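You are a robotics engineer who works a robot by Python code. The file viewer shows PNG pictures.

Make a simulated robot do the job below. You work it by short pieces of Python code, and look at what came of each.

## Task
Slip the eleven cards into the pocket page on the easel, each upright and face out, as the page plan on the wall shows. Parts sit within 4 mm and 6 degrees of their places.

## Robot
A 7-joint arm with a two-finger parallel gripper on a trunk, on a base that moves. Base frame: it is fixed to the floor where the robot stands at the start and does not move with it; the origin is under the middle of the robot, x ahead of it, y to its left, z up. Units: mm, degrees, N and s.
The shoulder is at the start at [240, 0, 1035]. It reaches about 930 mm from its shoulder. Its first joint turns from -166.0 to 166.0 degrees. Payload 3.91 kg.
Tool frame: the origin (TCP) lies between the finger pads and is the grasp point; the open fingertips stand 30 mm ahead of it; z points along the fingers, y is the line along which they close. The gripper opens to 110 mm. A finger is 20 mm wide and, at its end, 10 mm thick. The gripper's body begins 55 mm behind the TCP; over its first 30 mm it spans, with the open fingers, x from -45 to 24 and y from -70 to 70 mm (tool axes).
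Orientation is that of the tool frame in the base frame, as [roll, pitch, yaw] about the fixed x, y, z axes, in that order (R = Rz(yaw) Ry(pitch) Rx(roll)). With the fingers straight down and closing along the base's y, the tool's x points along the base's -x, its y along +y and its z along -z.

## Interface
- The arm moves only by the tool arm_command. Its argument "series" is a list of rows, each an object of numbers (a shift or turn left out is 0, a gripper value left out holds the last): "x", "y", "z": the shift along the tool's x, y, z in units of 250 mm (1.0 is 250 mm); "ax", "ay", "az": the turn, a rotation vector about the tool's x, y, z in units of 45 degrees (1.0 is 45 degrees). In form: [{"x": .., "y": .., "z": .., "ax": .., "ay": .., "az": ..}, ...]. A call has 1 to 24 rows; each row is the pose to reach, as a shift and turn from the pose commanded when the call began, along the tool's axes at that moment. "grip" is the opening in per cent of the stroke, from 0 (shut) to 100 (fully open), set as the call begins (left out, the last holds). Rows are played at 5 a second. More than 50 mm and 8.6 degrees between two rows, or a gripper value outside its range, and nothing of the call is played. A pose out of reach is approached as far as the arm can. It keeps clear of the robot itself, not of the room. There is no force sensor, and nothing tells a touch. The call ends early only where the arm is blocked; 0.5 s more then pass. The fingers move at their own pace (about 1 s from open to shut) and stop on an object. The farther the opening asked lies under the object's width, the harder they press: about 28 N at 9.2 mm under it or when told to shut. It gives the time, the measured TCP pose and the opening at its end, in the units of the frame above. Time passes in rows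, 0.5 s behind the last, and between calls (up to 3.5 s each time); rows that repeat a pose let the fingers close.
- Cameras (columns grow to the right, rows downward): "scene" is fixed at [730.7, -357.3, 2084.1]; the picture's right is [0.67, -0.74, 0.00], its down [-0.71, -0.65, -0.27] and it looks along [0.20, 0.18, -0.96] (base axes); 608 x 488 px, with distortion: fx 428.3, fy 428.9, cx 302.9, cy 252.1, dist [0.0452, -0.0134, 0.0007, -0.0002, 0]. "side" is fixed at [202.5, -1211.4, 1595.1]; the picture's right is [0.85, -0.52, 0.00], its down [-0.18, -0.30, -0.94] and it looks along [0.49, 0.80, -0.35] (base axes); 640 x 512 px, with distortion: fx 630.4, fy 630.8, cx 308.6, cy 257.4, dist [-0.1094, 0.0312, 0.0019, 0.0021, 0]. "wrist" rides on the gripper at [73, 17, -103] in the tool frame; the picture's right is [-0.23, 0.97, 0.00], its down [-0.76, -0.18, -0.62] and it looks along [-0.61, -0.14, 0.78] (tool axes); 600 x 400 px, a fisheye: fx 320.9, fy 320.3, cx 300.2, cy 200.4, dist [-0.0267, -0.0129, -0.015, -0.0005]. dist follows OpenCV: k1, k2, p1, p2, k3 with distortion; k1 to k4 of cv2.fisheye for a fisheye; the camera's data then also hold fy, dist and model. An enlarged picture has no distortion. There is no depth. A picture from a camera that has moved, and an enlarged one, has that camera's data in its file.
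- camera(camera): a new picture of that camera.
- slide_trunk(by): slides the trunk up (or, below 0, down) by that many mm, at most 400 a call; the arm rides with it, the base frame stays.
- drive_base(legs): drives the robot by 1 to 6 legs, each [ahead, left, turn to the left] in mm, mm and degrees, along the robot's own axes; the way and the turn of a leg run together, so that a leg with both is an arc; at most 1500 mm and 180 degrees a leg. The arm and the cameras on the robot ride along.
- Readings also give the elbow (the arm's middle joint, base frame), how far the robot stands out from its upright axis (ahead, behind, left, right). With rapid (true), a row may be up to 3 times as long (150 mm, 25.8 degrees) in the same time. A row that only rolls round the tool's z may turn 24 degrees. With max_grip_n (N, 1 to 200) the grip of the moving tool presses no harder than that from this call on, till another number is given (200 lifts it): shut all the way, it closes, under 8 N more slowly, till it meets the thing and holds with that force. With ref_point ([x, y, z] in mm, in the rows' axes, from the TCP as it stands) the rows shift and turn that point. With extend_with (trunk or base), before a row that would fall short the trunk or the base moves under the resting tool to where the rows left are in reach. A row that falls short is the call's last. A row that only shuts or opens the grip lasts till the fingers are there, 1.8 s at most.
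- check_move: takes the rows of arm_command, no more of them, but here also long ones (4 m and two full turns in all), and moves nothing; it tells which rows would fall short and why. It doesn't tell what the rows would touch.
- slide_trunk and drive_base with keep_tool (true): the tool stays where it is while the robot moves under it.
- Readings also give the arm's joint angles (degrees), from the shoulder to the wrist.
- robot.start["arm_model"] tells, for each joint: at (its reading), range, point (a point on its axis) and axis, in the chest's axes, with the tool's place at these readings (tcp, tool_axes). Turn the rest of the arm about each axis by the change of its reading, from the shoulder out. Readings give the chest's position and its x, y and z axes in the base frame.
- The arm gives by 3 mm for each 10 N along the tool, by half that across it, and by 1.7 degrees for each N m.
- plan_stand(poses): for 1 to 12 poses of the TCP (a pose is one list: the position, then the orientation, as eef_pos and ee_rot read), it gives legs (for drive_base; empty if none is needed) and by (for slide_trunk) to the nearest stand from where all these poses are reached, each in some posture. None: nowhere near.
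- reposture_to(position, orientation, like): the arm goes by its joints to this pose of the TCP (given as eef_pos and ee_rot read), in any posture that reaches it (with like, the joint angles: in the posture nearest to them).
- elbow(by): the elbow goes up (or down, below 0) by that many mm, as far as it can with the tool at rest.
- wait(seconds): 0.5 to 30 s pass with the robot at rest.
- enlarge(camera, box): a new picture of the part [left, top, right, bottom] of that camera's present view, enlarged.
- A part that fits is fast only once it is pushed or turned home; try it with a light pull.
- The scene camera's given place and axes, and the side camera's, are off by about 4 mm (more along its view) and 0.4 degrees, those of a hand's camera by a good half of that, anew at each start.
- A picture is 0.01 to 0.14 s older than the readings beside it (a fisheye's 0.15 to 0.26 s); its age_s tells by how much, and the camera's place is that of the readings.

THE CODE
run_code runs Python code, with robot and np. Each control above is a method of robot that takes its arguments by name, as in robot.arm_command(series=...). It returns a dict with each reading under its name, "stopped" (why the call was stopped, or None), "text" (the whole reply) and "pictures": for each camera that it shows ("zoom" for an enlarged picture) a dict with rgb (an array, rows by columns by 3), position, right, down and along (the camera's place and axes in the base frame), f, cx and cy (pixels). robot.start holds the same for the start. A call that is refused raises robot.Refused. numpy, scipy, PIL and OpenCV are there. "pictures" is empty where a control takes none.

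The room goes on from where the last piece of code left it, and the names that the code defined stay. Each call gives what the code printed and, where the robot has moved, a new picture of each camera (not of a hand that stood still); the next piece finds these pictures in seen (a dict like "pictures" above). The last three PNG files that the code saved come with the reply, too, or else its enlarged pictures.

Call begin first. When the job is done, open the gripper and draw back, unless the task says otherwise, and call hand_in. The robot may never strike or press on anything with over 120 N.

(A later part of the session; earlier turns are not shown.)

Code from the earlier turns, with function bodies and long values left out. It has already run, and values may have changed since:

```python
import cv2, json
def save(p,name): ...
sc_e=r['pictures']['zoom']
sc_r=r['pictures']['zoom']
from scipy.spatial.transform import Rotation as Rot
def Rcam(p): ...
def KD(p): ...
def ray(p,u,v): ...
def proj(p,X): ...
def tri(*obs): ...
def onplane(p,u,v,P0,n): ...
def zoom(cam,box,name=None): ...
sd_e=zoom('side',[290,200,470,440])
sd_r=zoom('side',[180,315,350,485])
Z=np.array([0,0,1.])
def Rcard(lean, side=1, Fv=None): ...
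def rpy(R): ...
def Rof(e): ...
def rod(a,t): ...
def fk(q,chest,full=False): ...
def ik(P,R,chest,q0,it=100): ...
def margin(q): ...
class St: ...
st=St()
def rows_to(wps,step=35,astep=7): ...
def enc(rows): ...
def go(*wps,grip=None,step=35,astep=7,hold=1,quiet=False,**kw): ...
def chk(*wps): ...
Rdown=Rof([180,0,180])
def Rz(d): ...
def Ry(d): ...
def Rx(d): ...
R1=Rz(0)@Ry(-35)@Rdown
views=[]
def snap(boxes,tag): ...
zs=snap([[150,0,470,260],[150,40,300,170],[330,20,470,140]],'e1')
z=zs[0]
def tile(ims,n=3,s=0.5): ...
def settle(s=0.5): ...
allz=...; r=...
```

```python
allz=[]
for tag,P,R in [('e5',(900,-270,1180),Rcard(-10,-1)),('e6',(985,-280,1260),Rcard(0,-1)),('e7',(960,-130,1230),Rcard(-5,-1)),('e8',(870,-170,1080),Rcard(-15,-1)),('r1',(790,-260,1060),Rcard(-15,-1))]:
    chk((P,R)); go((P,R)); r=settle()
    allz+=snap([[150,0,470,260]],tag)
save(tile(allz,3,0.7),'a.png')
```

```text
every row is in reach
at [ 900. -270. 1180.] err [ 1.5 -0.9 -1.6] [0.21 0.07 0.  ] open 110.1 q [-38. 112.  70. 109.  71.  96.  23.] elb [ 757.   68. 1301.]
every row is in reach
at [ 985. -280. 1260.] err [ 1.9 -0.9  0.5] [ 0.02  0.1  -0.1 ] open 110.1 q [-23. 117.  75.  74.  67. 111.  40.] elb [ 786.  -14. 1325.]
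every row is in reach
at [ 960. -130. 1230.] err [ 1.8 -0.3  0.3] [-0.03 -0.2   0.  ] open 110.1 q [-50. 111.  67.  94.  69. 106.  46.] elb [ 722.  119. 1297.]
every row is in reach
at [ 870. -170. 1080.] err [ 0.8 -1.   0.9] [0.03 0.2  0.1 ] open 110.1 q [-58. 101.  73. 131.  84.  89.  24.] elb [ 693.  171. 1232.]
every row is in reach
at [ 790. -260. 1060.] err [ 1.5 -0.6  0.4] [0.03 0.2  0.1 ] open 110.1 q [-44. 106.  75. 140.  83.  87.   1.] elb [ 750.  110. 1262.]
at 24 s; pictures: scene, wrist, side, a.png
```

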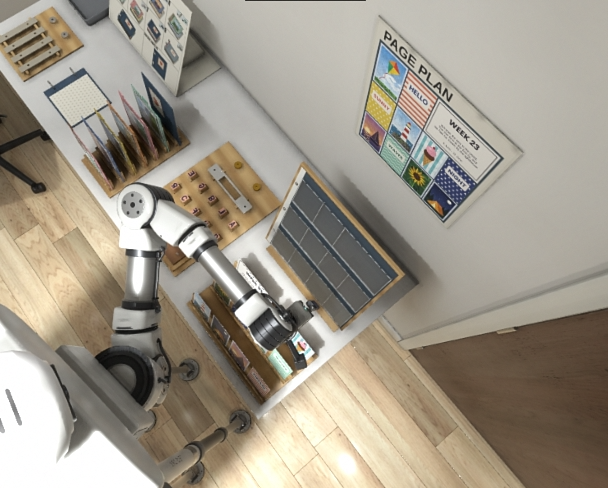

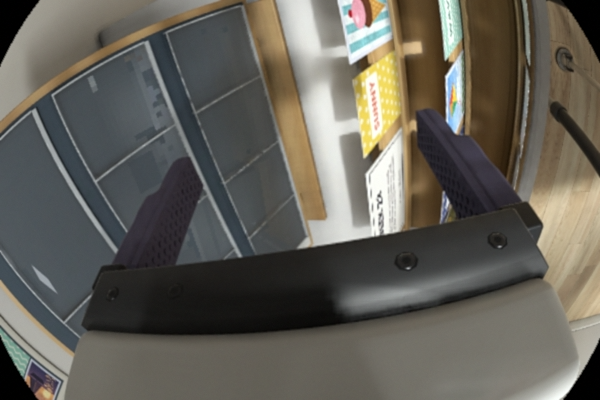

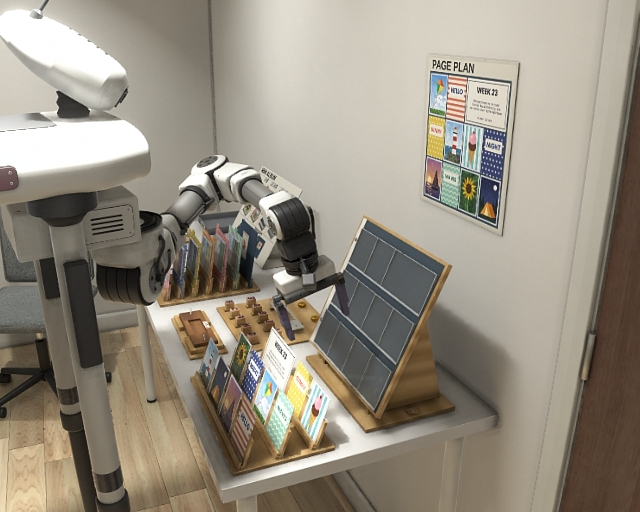

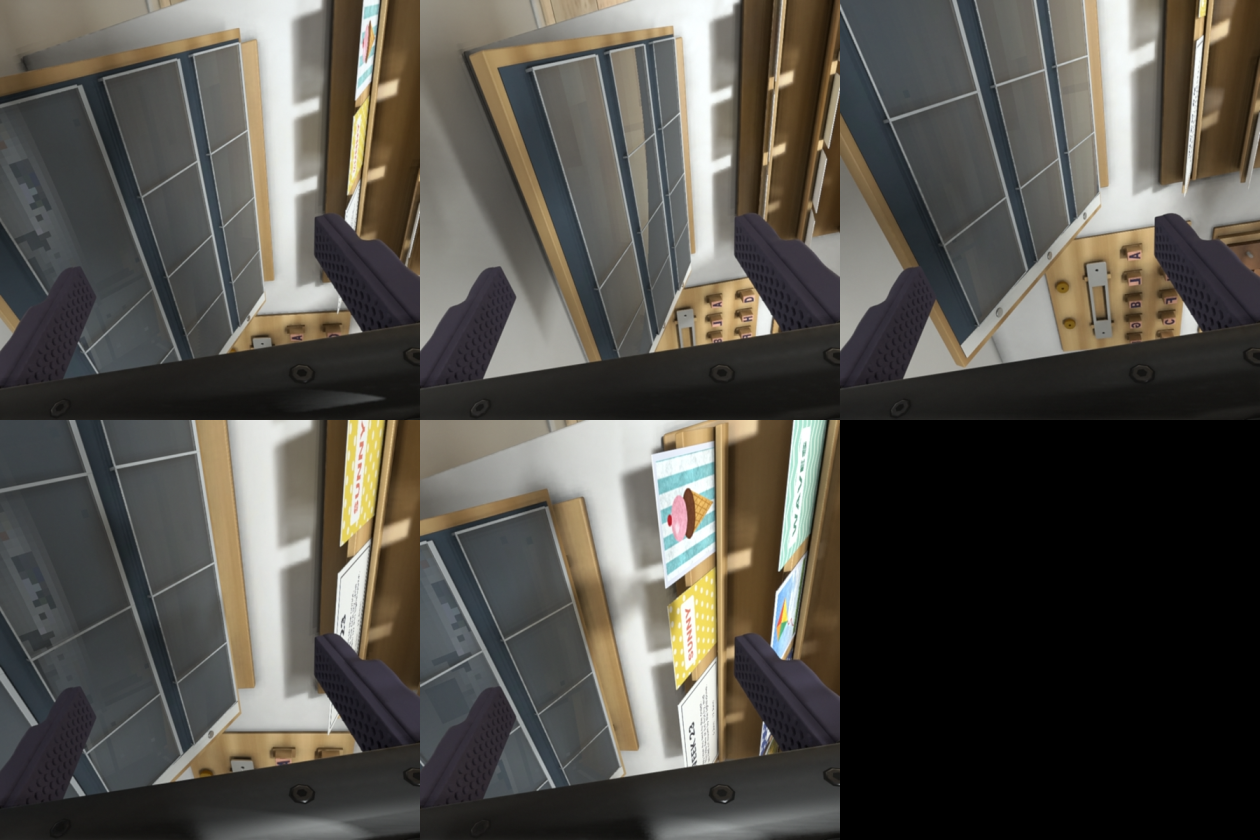

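```python
allz=[]
for tag,P,R in [('r2',(830,-270,1050),Rcard(18,-1)),('r3',(790,-110,1050),Rcard(18,-1)),('r4',(730,-250,1050),Rcard(15,-1)),('r5',(740,-230,1060),Rz(20)@Ry(12)@Rdown),('r6',(720,-90,1070),Rz(0)@Ry(18)@Rdown)]:
    chk((P,R)); go((P,R)); r=settle()
    allz+=snap([[150,0,470,260]],tag)
save(tile(allz,3,0.7),'a.png')
```

```text
every row is in reach
at [ 830. -270. 1050.] err [-0.2 -0.6 -0.1] [ 0.01  0.1  -0.  ] open 110.1 q [-35. 100.  83. 113.  61.  99.  18.] elb [ 791.   64. 1217.]
every row is in reach
at [ 790. -110. 1050.] err [ 0.7 -0.6  1.7] [-0.1   0.01  0.  ] open 110.1 q [-64. 104.  81. 127.  59.  99.  34.] elb [ 664.  186. 1243.]
every row is in reach
at [ 730. -250. 1050.] err [ 0.7 -0.3  1.5] [ 0.1  -0.01  0.1 ] open 110.1 q [-44. 108.  80. 133.  55.  87.  10.] elb [ 749.  101. 1273.]
every row is in reach
at [ 740. -230. 1060.] err [ 2.7 -0.7  0.8] [-0.04  0.41 -0.02] open 110.1 q [-48.  93.  71. 136.  63.  97.  69.] elb [ 746.  137. 1181.]
every row is in reach
at [ 720.  -90. 1070.] err [ 0.7 -1.4 -0.5] [-0.09 -0.1   0.23] open 110.1 q [-75. 101.  73. 138.  53. 100. 113.] elb [ 600.  220. 1235.]
at 35 s; pictures: scene, wrist, side, a.png
```

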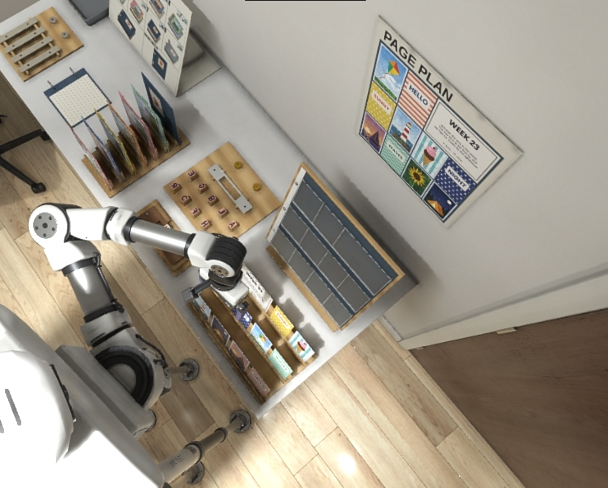

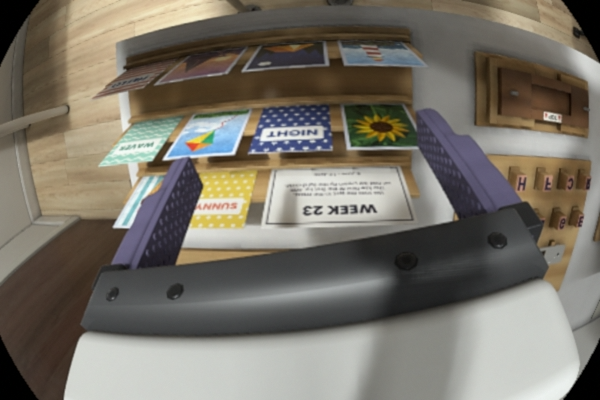

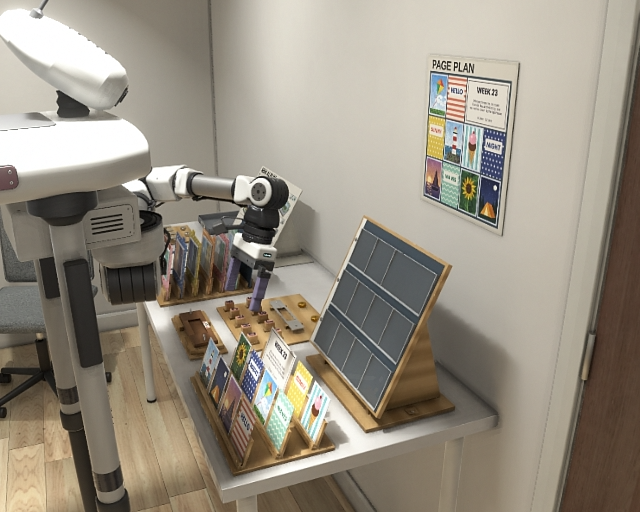

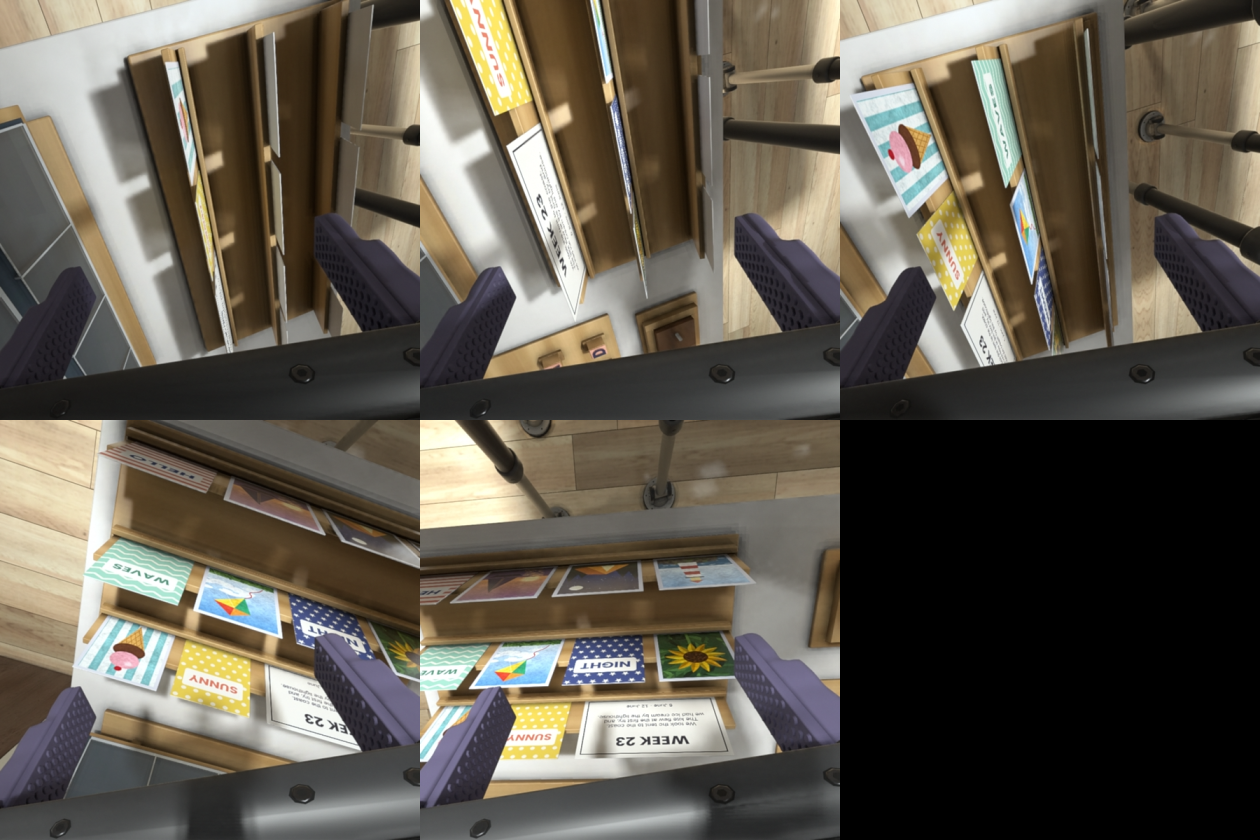

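```python
from scipy.optimize import least_squares
from scipy.ndimage import map_coordinates
for z in views: print(z['tag'],z['Rm'].T@(z['position']-z['Pm']), np.degrees(Rot.from_matrix((Rcam(z)@z['Rm'])@(Rcam(views[0])@views[0]['Rm']).T).as_rotvec()))
HR0=Rot.from_matrix([Rcam(z)@z['Rm'] for z in views]).mean().as_matrix()  # cam <- tool
HP0=np.mean([z['Rm'].T@(z['position']-z['Pm']) for z in views],0)
OFF=np.mean([z['Pm']-z['Pc'] for z in views],0); OFFR=Rot.from_matrix([z['Rm']@z['Rc'].T for z in views]).mean()
print(HP0,OFF,np.degrees(OFFR.as_rotvec()))
def rv(d): return Rot.from_rotvec(np.radians(d)).as_matrix()
def Eframe(e):
    R=Rz(e[3])@Ry(e[4])@Rx(e[5])   # x: into page, y: left, z: up along page
    return np.array(e[:3]),np.array([-R[:,1],R[:,2],-R[:,0]]).T
def E2W(e,uvw):
    O,R=Eframe(e); return O+np.array(uvw,float)@R.T
e0=np.array([995,-201,1038,-8.6,24.5,0, 79.3,108.5,90,5,92.5,5.])
def esegs(e):
    pu,pv,h,dw,hb,dwb=e[6:12]; S=[]
    for i in range(3):
        v=(1-i)*pv
        for j in range(-2,2): S.append(((j*pu+6,v,0),((j+1)*pu-6,v,0),'lip'))
        for j in range(-2,2): S.append(((j*pu+6,v-hb,-dwb),((j+1)*pu-6,v-hb,-dwb),'bot'))
        for j in range(-1,2):
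            if i==0 and j==1: continue
            S.append(((j*pu,v-6,-dw*6/90),(j*pu,v-82,-dw*82/90),'div'))
    return S
def mkcam(z,he=np.zeros(6),d=np.zeros(6)):
    c=dict(z)
    if z.get('cam')=='wrist':
        P=z['Pc']+d[:3]; R=rv(d[3:])@z['Rc']
        c['position']=P+R@(HP0+he[:3]); Rc=rv(he[3:])@HR0@R.T
    else:
        c['position']=np.array(z['position'])+d[:3]; Rc=Rcam(z)@rv(d[3:]).T
    c['right'],c['down'],c['along']=Rc
    return c
def overlay(c,segs3,col=(255,0,0)):
    im=c['rgb'].copy()
    for a,b in segs3:
        p=proj(c,[a,b])
        if np.abs(p).max()<5000: cv2.line(im,tuple((p[0]*16).astype(int)),tuple((p[1]*16).astype(int)),col,1,cv2.LINE_AA,4)
    return im
ev=[z for z in views if z['tag'][0]=='e' or z['tag']=='r1']
save(tile([overlay(mkcam(z,d=np.r_[OFF,0,0,0]),[(E2W(e0,a),E2W(e0,b)) for a,b,k in esegs(e0)]) for z in ev[:1]+ev[3:]],3,0.75),'a.png')
```

```text
e1 [  73.21   17.46 -100.74] [-0. -0.  0.]
e1 [  73.21   17.46 -100.74] [-0. -0.  0.]
e1 [  73.21   17.46 -100.74] [-0. -0.  0.]
e2 [  74.26   16.47 -103.68] [0.1  0.09 0.09]
e3 [  73.33   16.18 -103.87] [ 0.1  -0.06 -0.03]
e4 [  72.03   16.3  -102.87] [ 0.07 -0.03  0.05]
e5 [  74.34   17.03 -104.47] [ 0.1  -0.    0.05]
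e6 [  73.71   18.26 -102.8 ] [ 0.12 -0.13  0.1 ]
e7 [  73.51   18.6  -101.71] [-0.07 -0.08  0.07]
e8 [  74.26   17.69 -100.97] [0.16 0.07 0.1 ]
r1 [  74.91   17.71 -102.11] [ 0.1  -0.03  0.05]
r2 [  72.57   16.06 -102.11] [ 0.18 -0.05 -0.01]
r3 [  74.06   16.31 -101.08] [ 0.15 -0.05  0.09]
r4 [  73.86   16.92 -101.61] [ 0.05 -0.01 -0.12]
r5 [  75.19   17.04 -101.83] [0.28 0.04 0.07]
r6 [  73.69   16.28 -102.17] [ 0.09  0.1  -0.05]
[  73.71   17.08 -102.09] [ 1.29 -0.72  0.56] [0.07 0.05 0.09]
at 35 s; pictures: a.png
```

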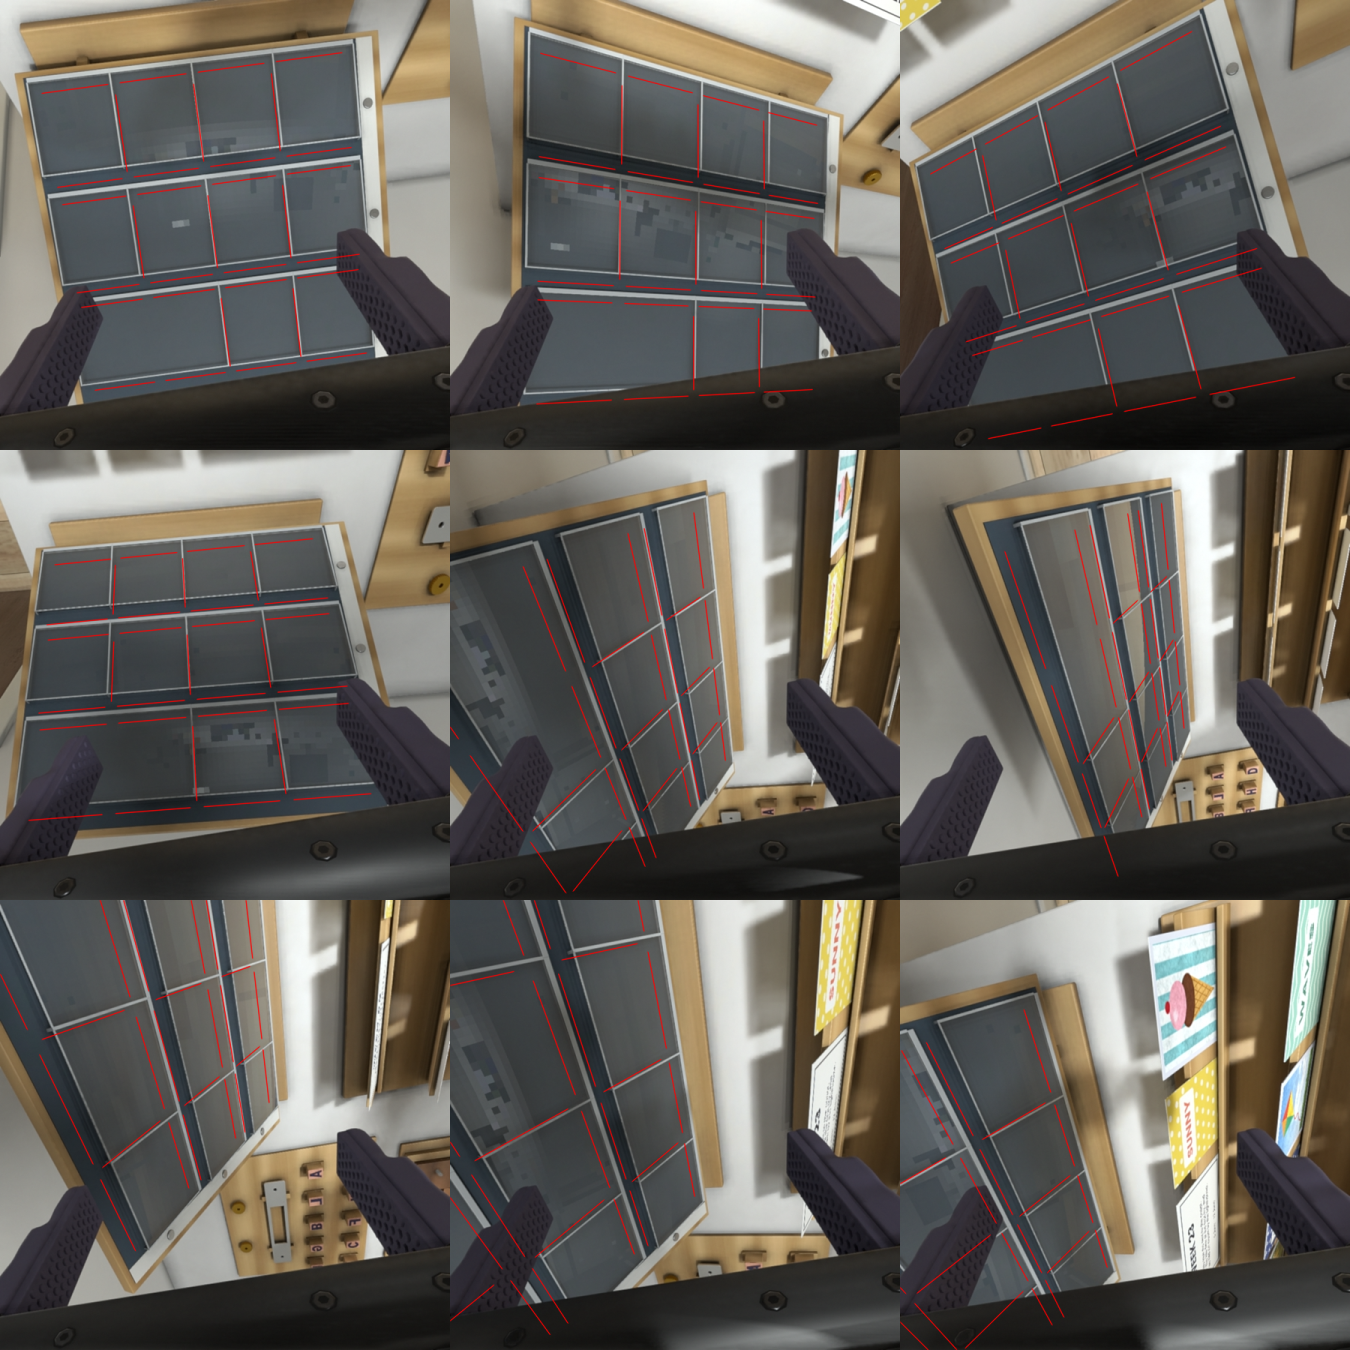

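```python
gm=np.ones((600,600),np.uint8)
cv2.fillPoly(gm,[np.array([(0,485),(40,425),(90,375),(125,372),(148,420),(110,535),(490,480),(442,375),(442,300),(490,295),(560,335),(600,370),(600,600),(0,600)])],0)
def ridge(c,A,B,srch,nper=4,mask=None):
    g=c['rgb'].astype(float).min(2); H,W=g.shape; out=[]
    for t in (np.arange(nper)+.5)/nper:
        X=A+(B-A)*t
        if (X-c['position'])@c['along']<50: continue
        p,q=proj(c,[X,X+(B-A)*0.01]); d=(q-p)/np.linalg.norm(q-p); n=np.array([-d[1],d[0]])
        if not(srch+5<p[0]<W-srch-5 and srch+5<p[1]<H-srch-5): continue
        if mask is not None and not all(mask[int(k[1]),int(k[0])] for k in (p,p+n*srch,p-n*srch)): continue
        s=np.arange(-srch,srch+.01,.25)
        pr=np.mean([map_coordinates(g,[(p+d*k)[1]+s*n[1],(p+d*k)[0]+s*n[0]],order=1) for k in (-4,-2,0,2,4)],0)
        i=pr.argmax(); base=max(pr[:i+1].min(),pr[i:].min())
        if pr[i]-base<20: continue
        th=(pr[i]+base)/2; a=i;b=i
        while pr[a]>th:a-=1
        while pr[b]>th:b+=1
        sa=s[a]+.25*(th-pr[a])/(pr[a+1]-pr[a]); sb=s[b]-.25*(th-pr[b])/(pr[b-1]-pr[b])
        out.append(p+n*(sa+sb)/2)
    return out
def lres(c,A,B,pts):
    n=np.cross(A-c['position'],B-c['position']); n=Rcam(c)@n; n/=np.hypot(n[0],n[1])
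    return (pts[:,0]-c['cx'])*n[0]+(pts[:,1]-c['cy'])*n[1]+c['f']*n[2]
EV=ev[:1]+ev[3:]
e=e0.copy(); e[:3]+=Eframe(e0)[1][:,1]*-7-OFF; e[10]=95
he=np.zeros(6); D=np.zeros((len(EV),6))
for srch in (12,9,7,7):
    obs=[]
    for k,z in enumerate(EV):
        c=mkcam(z,he,D[k])
        for m,(a,b,kind) in enumerate(esegs(e)):
            pts=ridge(c,E2W(e,a),E2W(e,b),srch+(4 if kind=='bot' else 0),mask=gm)
            if pts: obs.append((k,m,np.array(pts),kind))
    def f(x):
        e=x[:12];he=x[12:18];D=x[18:].reshape(-1,6); S=esegs(e); O,R=Eframe(e)
        cs=[mkcam(z,he,D[k]) for k,z in enumerate(EV)]
        r=[lres(cs[k],O+R@S[m][0],O+R@S[m][1],pts)*(0.5 if kind=='bot' else 1)/0.5 for k,m,pts,kind in obs]
        return np.concatenate(r+[he/[3,3,3,.4,.4,.4],(D/[.5,.5,.5,.1,.1,.1]).ravel(),[(e[8]-90)]])
    s=least_squares(f,np.r_[e,he,D.ravel()],loss='soft_l1',max_nfev=30,x_scale='jac')
    e=s.x[:12];he=s.x[12:18];D=s.x[18:].reshape(-1,6)
    print(srch,len(s.fun),np.median(np.abs(s.fun))*.5,e,he)
for z,d in zip(EV,D): print(z['tag'],d,z['Pm']-z['Pc']-OFF)
cov=np.linalg.inv(s.jac.T@s.jac); print(np.sqrt(np.diag(cov))[:18])
save(tile([overlay(mkcam(z,he,d),[(E2W(e,a),E2W(e,b)) for a,b,k in esegs(e)]) for z,d in zip(EV,D)],3,0.75),'a.png')
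```

```text
12 865 0.5057182109921428 [ 987.61 -198.51 1027.89   -8.83   24.07    0.41   81.9   108.73   90.      1.54   85.83   -7.47] [-1.49 -0.79  1.17 -0.34 -0.23 -0.14]
9 866 0.15941749087475493 [ 983.89 -199.93 1032.96   -9.03   24.67    0.25   80.5   108.32   90.      2.93   88.63    0.93] [-0.26 -1.65 -0.6   0.01 -0.23 -0.07]
7 893 0.06501477065314987 [ 983.77 -199.98 1032.87   -9.15   24.86    0.06   80.39  108.24   90.      3.23   89.25    2.5 ] [-0.3  -0.96 -0.21  0.05 -0.11  0.06]
7 892 0.061098489048216464 [ 983.77 -199.99 1032.89   -9.16   24.86    0.06   80.39  108.24   90.      3.23   89.27    2.55] [-0.3  -0.97 -0.22  0.05 -0.11  0.05]
e1 [-0.12  0.19  0.09  0.06  0.15  0.06] [-0.09 -0.48  0.94]
e2 [-0.42  0.04  0.73  0.13 -0.2  -0.01] [ 0.71  1.12 -0.16]
e3 [-0.    0.61  1.   -0.14  0.04  0.12] [0.21 0.52 0.04]
e4 [ 0.21 -1.17 -0.54  0.04 -0.03 -0.  ] [-0.09  0.02 -1.66]
e5 [ 0.33 -0.03  0.14  0.05 -0.02 -0.2 ] [ 0.11  0.02 -1.86]
e6 [-10.     0.14 -22.6   -0.02  -0.03  -0.09] [ 0.71 -0.18 -0.26]
e7 [ 0.58  0.48 -0.14  0.   -0.22  0.02] [ 0.41  0.52 -0.06]
e8 [ 0.12 -0.27 -0.19 -0.04  0.03  0.03] [-0.39 -0.48  0.64]
r1 [-0.02 -0.48  0.09 -0.06  0.02  0.02] [ 0.41  0.22 -0.16]
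[0.64 0.48 1.53 0.15 0.08 0.09 0.22 0.3  1.   0.25 0.27 0.15 0.5  0.67 1.88 0.08 0.13 0.13]
at 35 s; pictures: a.png
```

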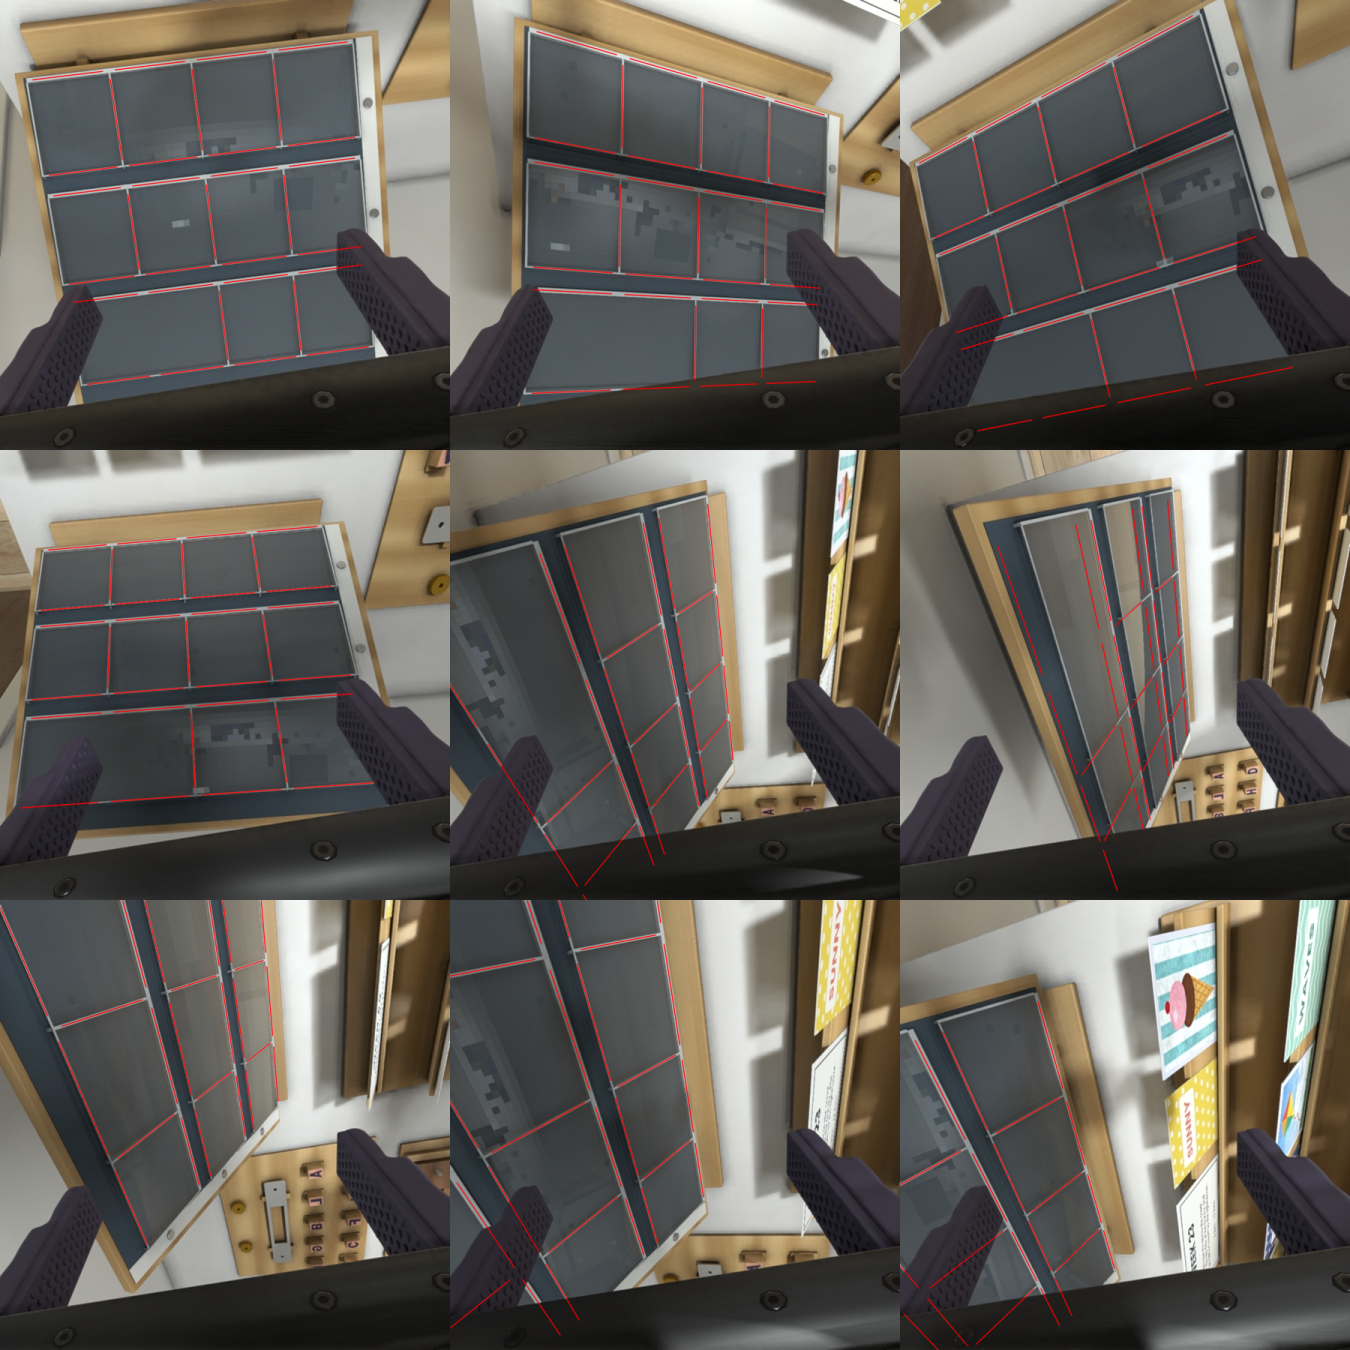

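```python
D[5]=0
for srch in (5,6):
    obs=[]
    for k,z in enumerate(EV):
        c=mkcam(z,he,D[k])
        for m,(a,b,kind) in enumerate(esegs(e)):
            pts=ridge(c,E2W(e,a),E2W(e,b),srch+(4 if kind=='bot' and k!=5 else 0),mask=gm)
            if pts: obs.append((k,m,np.array(pts),kind))
    s=least_squares(f,np.r_[e,he,D.ravel()],loss='soft_l1',max_nfev=30,x_scale='jac')
    e=s.x[:12];he=s.x[12:18];D=s.x[18:].reshape(-1,6)
    print(srch,len(s.fun),np.median(np.abs(s.fun))*.5,e,he)
for z,d in zip(EV,D): print(z['tag'],d,z['Pm']-z['Pc']-OFF)
# fixed cams: init from hand-picked corners
pu,pv=e[6:8]
corn={'sc':[(208,61),(440,326),(172,132),(384,378),(143,191),(334,425)],'sd':[(281,61),(440,159),(243,147),(389,263),(206,232),(347,365)]}
X3=E2W(e,[(-2*pu,pv,0),(2*pu,pv,0),(-2*pu,0,0),(2*pu,0,0),(-2*pu,-pv,0),(2*pu,-pv,0)])
FD={}
for nm,z in (('sc',sc_e),('sd',sd_e)):
    pri=np.array([5,5,5,.4,.4,.4])
    d=least_squares(lambda d:np.r_[(proj(mkcam(z,d=d),X3)-corn[nm]).ravel(),d/pri],np.zeros(6)).x
    for it in range(2):
        c=mkcam(z,d=d); ob=[(E2W(e,a),E2W(e,b),np.array(ridge(c,E2W(e,a),E2W(e,b),5))) for a,b,k in esegs(e) if k!='bot']
        ob=[o for o in ob if len(o[2])]
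        s2=least_squares(lambda d:np.concatenate([lres(mkcam(z,d=d),*o)/.5 for o in ob]+[d/pri]),d,loss='soft_l1'); d=s2.x
    FD[nm]=d; print(nm,d,np.median(np.abs(s2.fun))*.5)
A,B=mkcam(sc_r,d=FD['sc']),mkcam(sd_r,d=FD['sd'])
for nm,a,b in [('wTL',(257,25),(346,35)),('wTR',(357,152),(415,122)),('icTL',(433,246),(470,195)),('icTR',(485,313),(517,254)),('lhTL',(120,121),(162,66)),('heTL',(298,355),(263,243)),('heTR',(351,426),(297,305)),('sfTL',(187,71),(254,49)),('waTL',(365,299),(369,219)),('waTR',(419,368),(410,279)),('rackBR',(324,470),(226,478)),('rackTR',(497,324),(530,394))]:
    print(nm,*tri((A,*a),(B,*b)))
O,RE=Eframe(e)
A,B=mkcam(sc_e,d=FD['sc']),mkcam(sd_e,d=FD['sd'])
for nm,a,b in [('TL',(209,18),(286,34)),('TR',(474,313),(471,139)),('BL',(108,218),(170,297)),('BR',(306,461),(316,463))]:
    X,er=tri((A,*a),(B,*b)); print(nm,(X-O)@RE,er)
```

```text
5 935 0.03465650391019004 [ 983.16 -199.98 1033.47   -9.16   24.88    0.05   80.19  107.99   90.      3.39   89.3     3.02] [-0.27 -0.96 -0.32  0.06 -0.12  0.06]
6 933 0.035249099090862046 [ 983.16 -199.98 1033.47   -9.16   24.88    0.05   80.19  107.98   90.      3.39   89.3     3.02] [-0.27 -0.96 -0.32  0.06 -0.12  0.06]
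e1 [-0.03  0.15  0.07  0.06  0.13  0.05] [-0.09 -0.48  0.94]
e2 [-0.33  0.24  0.73  0.14 -0.21 -0.01] [ 0.71  1.12 -0.16]
e3 [-0.01  0.32  0.91 -0.16  0.03  0.09] [0.21 0.52 0.04]
e4 [ 0.05 -1.27 -0.78  0.04 -0.03 -0.01] [-0.09  0.02 -1.66]
e5 [ 0.08  0.23  0.01  0.06 -0.02 -0.21] [ 0.11  0.02 -1.86]
e6 [ 0.02 -0.42 -0.17 -0.03  0.01 -0.03] [ 0.71 -0.18 -0.26]
e7 [ 0.18  0.49 -0.41 -0.01 -0.22  0.01] [ 0.41  0.52 -0.06]
e8 [-0.03 -0.19 -0.14 -0.05  0.02  0.02] [-0.39 -0.48  0.64]
r1 [ 0.03 -0.25  0.11 -0.05  0.    0.03] [ 0.41  0.22 -0.16]
sc [-9.08  0.91  5.63  0.1   0.42 -0.38] 0.03567890006079821
sd [-4.81  7.08 -5.76 -0.08  0.09 -0.16] 0.031202931034853165
wTL [829.28  -8.9  910.25] [0.4, 0.4]
wTR [ 804.71 -159.65  910.06] [0.3, 0.3]
icTL [ 787.11 -266.6   909.7 ] [0.9, 0.9]
icTR [ 775.68 -340.1   907.5 ] [0.5, 0.5]
lhTL [681.4   21.34 909.27] [0.3, 0.3]
heTL [ 640.18 -242.22  907.72] [0.3, 0.3]
heTR [ 627.63 -316.69  908.15] [0.1, 0.1]
sfTL [755.12   8.66 909.86] [0.0, 0.0]
waTL [ 713.98 -253.25  907.58] [0.2, 0.2]
waTR [ 702.29 -328.03  907.34] [0.2, 0.2]
rackBR [ 573.27 -320.6   802.2 ] [0.9, 0.9]
rackTR [ 779.63 -353.5   804.79] [0.3, 0.3]
TL [-186.27  136.08  -12.52] [2.4, 2.4]
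TR [171.22 135.99 -16.77] [0.4, 0.4]
BL [-185.79 -206.37   -8.39] [1.1, 1.1]
BR [ 171.25 -209.07  -10.73] [3.8, 3.8]
at 35 s; pictures: none, as the robot has not moved
```

```python
CW,CH=76.2,101.6
names=['light','tent','boat','hello','flower','night','kite','waves','week','sunny','ice']
rowof=dict(zip(names,[0]*4+[1]*4+[2]*3)); wid={n:(152.4 if n=='week' else CW) for n in names}
# rack params: O(3) yaw lean roll, row pitch, u per card
def Rframe(k): return Eframe(k[:6])
def cardpts(k,n):
    O,R=Rframe(k); Fr=np.cross(Z,R[:,0]); Fr/=np.linalg.norm(Fr)
    return O+Fr*k[6]*rowof[n]+R[:,0]*k[7+names.index(n)],R
def csegs(k,n):
    T,R=cardpts(k,n); w=wid[n]/2
    return [(T+R@[-w+3,0,0],T+R@[w-3,0,0]),(T+R@[-w,-3,0],T+R@[-w,-45,0]),(T+R@[w,-3,0],T+R@[w,-45,0])]
k0=np.array([681.4,21.3,908.5,-9.1,20,0,75, 38.1,127,216,305, 38.1,127,216,305, 76.2+5.5,216,305.])
RV=[z for z in views if z['tag'][0]=='r']+[sc_r,sd_r]
RD=np.array([np.zeros(6)]*6+[FD['sc'],FD['sd']]); RD[0]=D[8]
def showrack(k,idx,s=1,n=2):
    save(tile([overlay(mkcam(RV[i],he,RD[i]),[s_ for n_ in names for s_ in csegs(k,n_)]) for i in idx],n,s),'a.png')
showrack(k0,[0,3,4,5,6,7],1,3)
```

```text
at 35 s; pictures: a.png
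```

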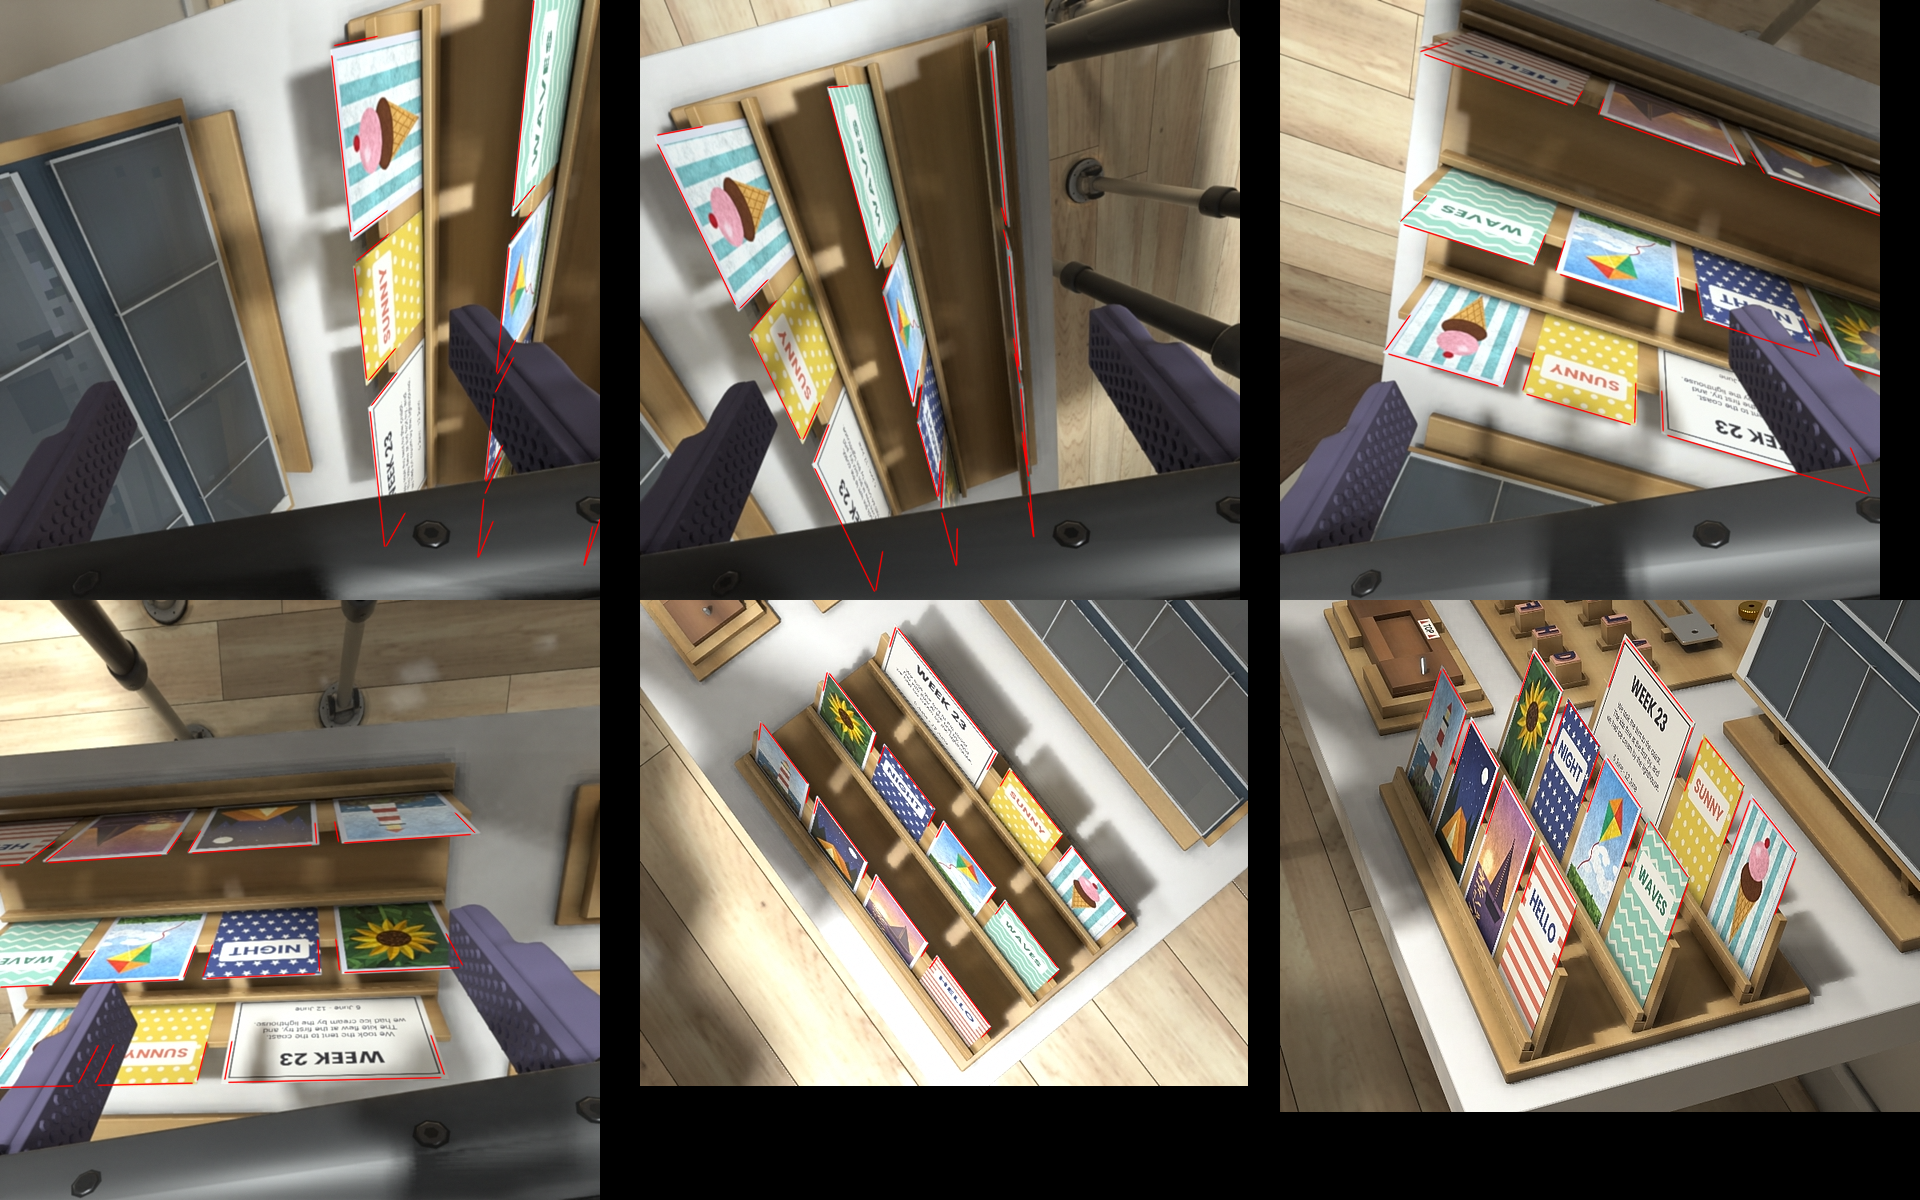

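```python
def edge(c,A,B,inside,srch_mm,pol,nper=6,mask=None):
    im=c['rgb'].astype(float); H,W=im.shape[:2]; out=[]
    for t in (np.arange(nper)+.5)/nper:
        X=A+(B-A)*t; dep=(X-c['position'])@c['along']
        if dep<50: continue
        p,q,pi=proj(c,[X,X+(B-A)*0.01,X+inside]); d=(q-p)/np.linalg.norm(q-p); n=np.array([-d[1],d[0]])
        sc_=(pi-p)@n
        if abs(sc_)<0.3*c['f']/dep: continue
        n=n*np.sign(sc_); srch=max(2,srch_mm*c['f']/dep)
        if not(srch+8<p[0]<W-srch-8 and srch+8<p[1]<H-srch-8): continue
        if mask is not None and not all(mask[int(k[1]),int(k[0])] for k in (p,p+n*srch,p-n*srch)): continue
        s=np.arange(-srch-1,srch+1.01,.25)
        pr=np.array([np.mean([map_coordinates(im[...,ch],[(p+d*k)[1]+s*n[1],(p+d*k)[0]+s*n[0]],order=1) for k in (-3,-1.5,0,1.5,3)],0) for ch in range(3)])
        g=pr[:,8:]-pr[:,:-8]; ss=s[4:-4]
        g=g.mean(0) if pol else np.linalg.norm(g,axis=0)/1.7
        i=g.argmax()
        if g[i]<15 or i in(0,len(g)-1): continue
        a,b=max(0,i-4),i+5; w=np.maximum(g[a:b]-.6*g[i],0)
        out.append(p+n*(w@ss[a:b])/w.sum())
    return np.array(out)
RV=RV[:8]+[zoom('side',[190,330,290,430]),zoom('side',[225,355,340,470]),zoom('side',[235,320,335,420])]
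for z in RV[6:]: z['cam']='fix'
RD=np.array([D[8]]+[np.zeros(6)]*5+[FD['sc']]+[FD['sd']]*4)
k=k0.copy()
def unpack(x):
    k=x[:18]; d=x[18:].reshape(-1,6); RD=np.r_[d[:7],[d[7]]*4]; return k,RD
x=np.r_[k,RD[:8].ravel()]; xp=x.copy()
sig=np.r_[np.full(18,100.),np.tile([.4,.4,.4,.1,.1,.1],6),np.tile([1.5,1.5,1.5,.08,.08,.08],2)]; sig[7]=.01; sig[18:24]/=3
for sm in (2.5,1.5,1.2):
    k,RD=unpack(x); ob=[]
    for i,z in enumerate(RV):
        c=mkcam(z,he,RD[i])
        for n in names:
            T,R=cardpts(k,n)
            if (c['position']-T)@R[:,2]<0: continue
            for m,((A,B),ins) in enumerate(zip(csegs(k,n),(-R[:,1],R[:,0],-R[:,0]))):
                pts=edge(c,A,B,ins,sm,n not in('hello','night','waves','sunny'),mask=gm if i<6 else None)
                if len(pts): ob.append((i,n,m,pts))
    def fr(x):
        k,RD=unpack(x); cs=[mkcam(z,he,RD[i]) for i,z in enumerate(RV)]; sg={n:csegs(k,n) for n in names}
        return np.concatenate([lres(cs[i],*sg[n][m],pts)/.6 for i,n,m,pts in ob]+[(x-xp)/sig])
    s=least_squares(fr,x,loss='cauchy',max_nfev=20,x_scale='jac'); x=s.x
    print(len(s.fun),np.median(np.abs(s.fun))*.6,x[:18])
k,RD=unpack(x); print(RD[:8]-xp[18:].reshape(-1,6))
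showrack(k,[3,5,8,9],1,2)
```

```text
1271 0.6252948732977616 [681.38  21.36 908.82  -9.11  20.16  -0.04  74.99  38.1  126.77 215.95 304.98  36.87 126.95 215.88 304.9   82.05 215.83 304.85]
1249 0.16253554659984817 [681.83  21.38 912.39  -9.2   19.96   0.01  74.46  38.1  127.09 215.49 304.14  38.34 127.42 215.59 304.18  84.23 215.68 304.16]
1289 0.15871580673365315 [682.4   21.36 912.19  -9.23  19.93  -0.08  74.43  38.1  127.03 215.41 304.05  38.28 127.27 215.5  304.05  84.39 215.61 304.05]
[[-0.69  0.02  0.04  0.    0.01  0.  ]
 [ 0.16 -0.05 -0.05 -0.01 -0.02  0.  ]
 [ 0.68 -0.85  1.15  0.02 -0.03  0.23]
 [-0.04  0.91 -0.32  0.02  0.   -0.05]
 [ 0.12 -0.01  0.03  0.06 -0.28 -0.15]
 [-0.22 -1.05 -1.1  -0.05 -0.22  0.08]
 [-0.41  0.39 -5.84 -0.    0.01 -0.01]
 [ 3.35  8.43 -0.85 -0.08  0.06 -0.05]]
at 35 s; pictures: a.png
```

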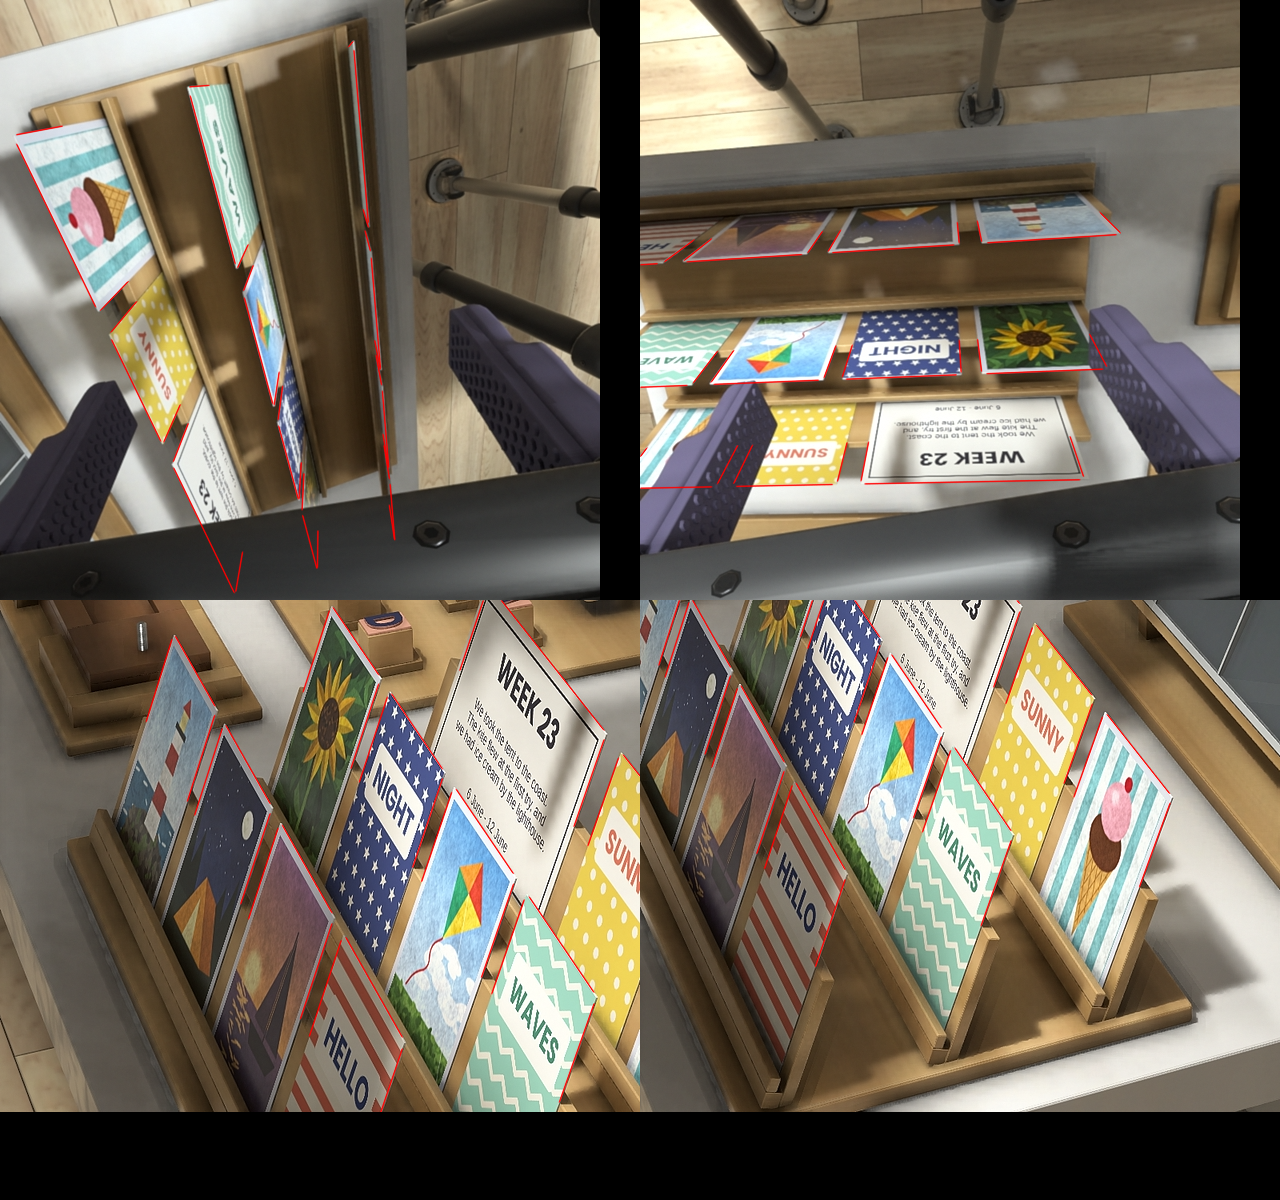

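```python
# all views: list of (z, pose index)
WV=EV+RV[1:6]; nW=len(WV)
sd_e2=[zoom('side',[305,215,455,335]),zoom('side',[300,300,440,420])]
FV=[(sc_e,nW),(sc_r,nW),(sd_e,nW+1),(sd_r,nW+1)]+[(z,nW+1) for z in RV[8:]+sd_e2]
AV=[(z,i) for i,z in enumerate(WV)]+FV
DD=np.r_[D,np.zeros((5,6)),[FD['sc']],[FD['sd']]]
x=np.r_[e,he,k,76.2,152.4,DD.ravel()]; xp=x.copy(); xp[12:18]=0; xp[38:]=0
sig=np.r_[np.full(12,100.),[2,2,2,.3,.3,.3],np.full(20,100.),np.tile([.4,.4,.5,.1,.1,.1],nW),np.tile([6,6,6,.4,.4,.4],2)]; sig[8]=1; sig[18+7]=.01
def unp(x):
    global wid
    wid={n:(x[37] if n=='week' else x[36]) for n in names}
    return x[:12],x[12:18],x[18:36],x[38:].reshape(-1,6)
def rob(r,s=.4): return np.sign(r)*np.sqrt(np.log1p((r/s)**2))*.7
for sm in (2,1.2,1.2):
    e,he,k,DD=unp(x); obE=[];obR=[]
    for i,(z,pi) in enumerate(AV):
        c=mkcam(z,he,DD[pi]); mk=gm if pi<nW else None
        if pi>=nW or i<9:
          for m,(a,b,kind) in enumerate(esegs(e)):
            if kind=='bot' and pi>=nW: continue
            pts=ridge(c,E2W(e,a),E2W(e,b),6+(4 if kind=='bot' and i!=5 else 0),mask=mk)
            if pts: obE.append((i,m,np.array(pts)))
        if pi>=nW or i>=8:
          for n in names:
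            T,R=cardpts(k,n)
            if (c['position']-T)@R[:,2]<0: continue
            for m,((A,B),ins) in enumerate(zip(csegs(k,n),(-R[:,1],R[:,0],-R[:,0]))):
                pts=edge(c,A,B,ins,sm,n not in('hello','night','waves','sunny'),mask=mk)
                if len(pts): obR.append((i,n,m,pts))
    def fj(x,raw=False):
        e,he,k,DD=unp(x); cs=[mkcam(z,he,DD[pi]) for z,pi in AV]; sg={n:csegs(k,n) for n in names}; S=esegs(e); O,R=Eframe(e)
        r1=np.concatenate([lres(cs[i],O+R@S[m][0],O+R@S[m][1],pts) for i,m,pts in obE]); r2=np.concatenate([lres(cs[i],*sg[n][m],pts) for i,n,m,pts in obR])
        if raw: return r1,r2
        return np.r_[rob(r1),rob(r2,.6),(x-xp)/sig]
    s=least_squares(fj,x,max_nfev=15,x_scale='jac'); x=s.x
    print([ (len(r_),np.median(np.abs(r_)).round(3)) for r_ in fj(x,True)])
e,he,k,DD=unp(x); print(e,he,k,x[36:38],DD,sep='\n')
```

```text
[(1193, np.float64(0.057)), (1504, np.float64(0.175))]
[(1193, np.float64(0.057)), (1508, np.float64(0.166))]
[(1193, np.float64(0.057)), (1512, np.float64(0.169))]
[ 982.85 -199.74 1034.38   -9.05   24.97    0.02   80.18  107.94   90.      3.42   89.29    3.06]
[-0.36 -1.3  -1.31  0.04 -0.2   0.15]
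[681.57  23.05 911.68  -9.09  20.02  -0.06  74.93  38.1  127.75 216.83 306.14  38.32 127.94 216.86 306.07  86.28 216.97 306.02]
[ 76.77 150.63]
[[ 0.06  0.18  0.15  0.09  0.14  0.08]
 [ 0.03  0.45  0.83  0.18 -0.15  0.  ]
 [-0.    0.3   0.92 -0.13  0.07  0.1 ]
 [-0.11 -0.69 -0.74 -0.02  0.02 -0.04]
 [ 0.08  0.14  0.02  0.09  0.02 -0.18]
 [-0.06 -0.25 -0.19 -0.03  0.06 -0.02]
 [-0.04  0.55 -0.55  0.01 -0.15  0.02]
 [-0.23 -0.24 -0.1  -0.04  0.07  0.03]
 [-0.21 -0.48  0.39 -0.07  0.03  0.04]
 [ 0.3  -0.33 -0.2  -0.06 -0.06  0.01]
 [ 0.58 -0.13 -0.2  -0.02 -0.11  0.06]
 [-0.2   0.26 -0.08  0.04  0.03 -0.01]
 [ 0.25  0.16  0.17  0.05 -0.07 -0.08]
 [-0.39  0.07 -0.45  0.01  0.02  0.06]
 [-8.48 -0.41  7.49  0.15  0.46 -0.23]
 [-2.1   6.97 -3.6  -0.1   0.16 -0.05]]
at 35 s; pictures: 088_zoom.png, 089_zoom.png
```

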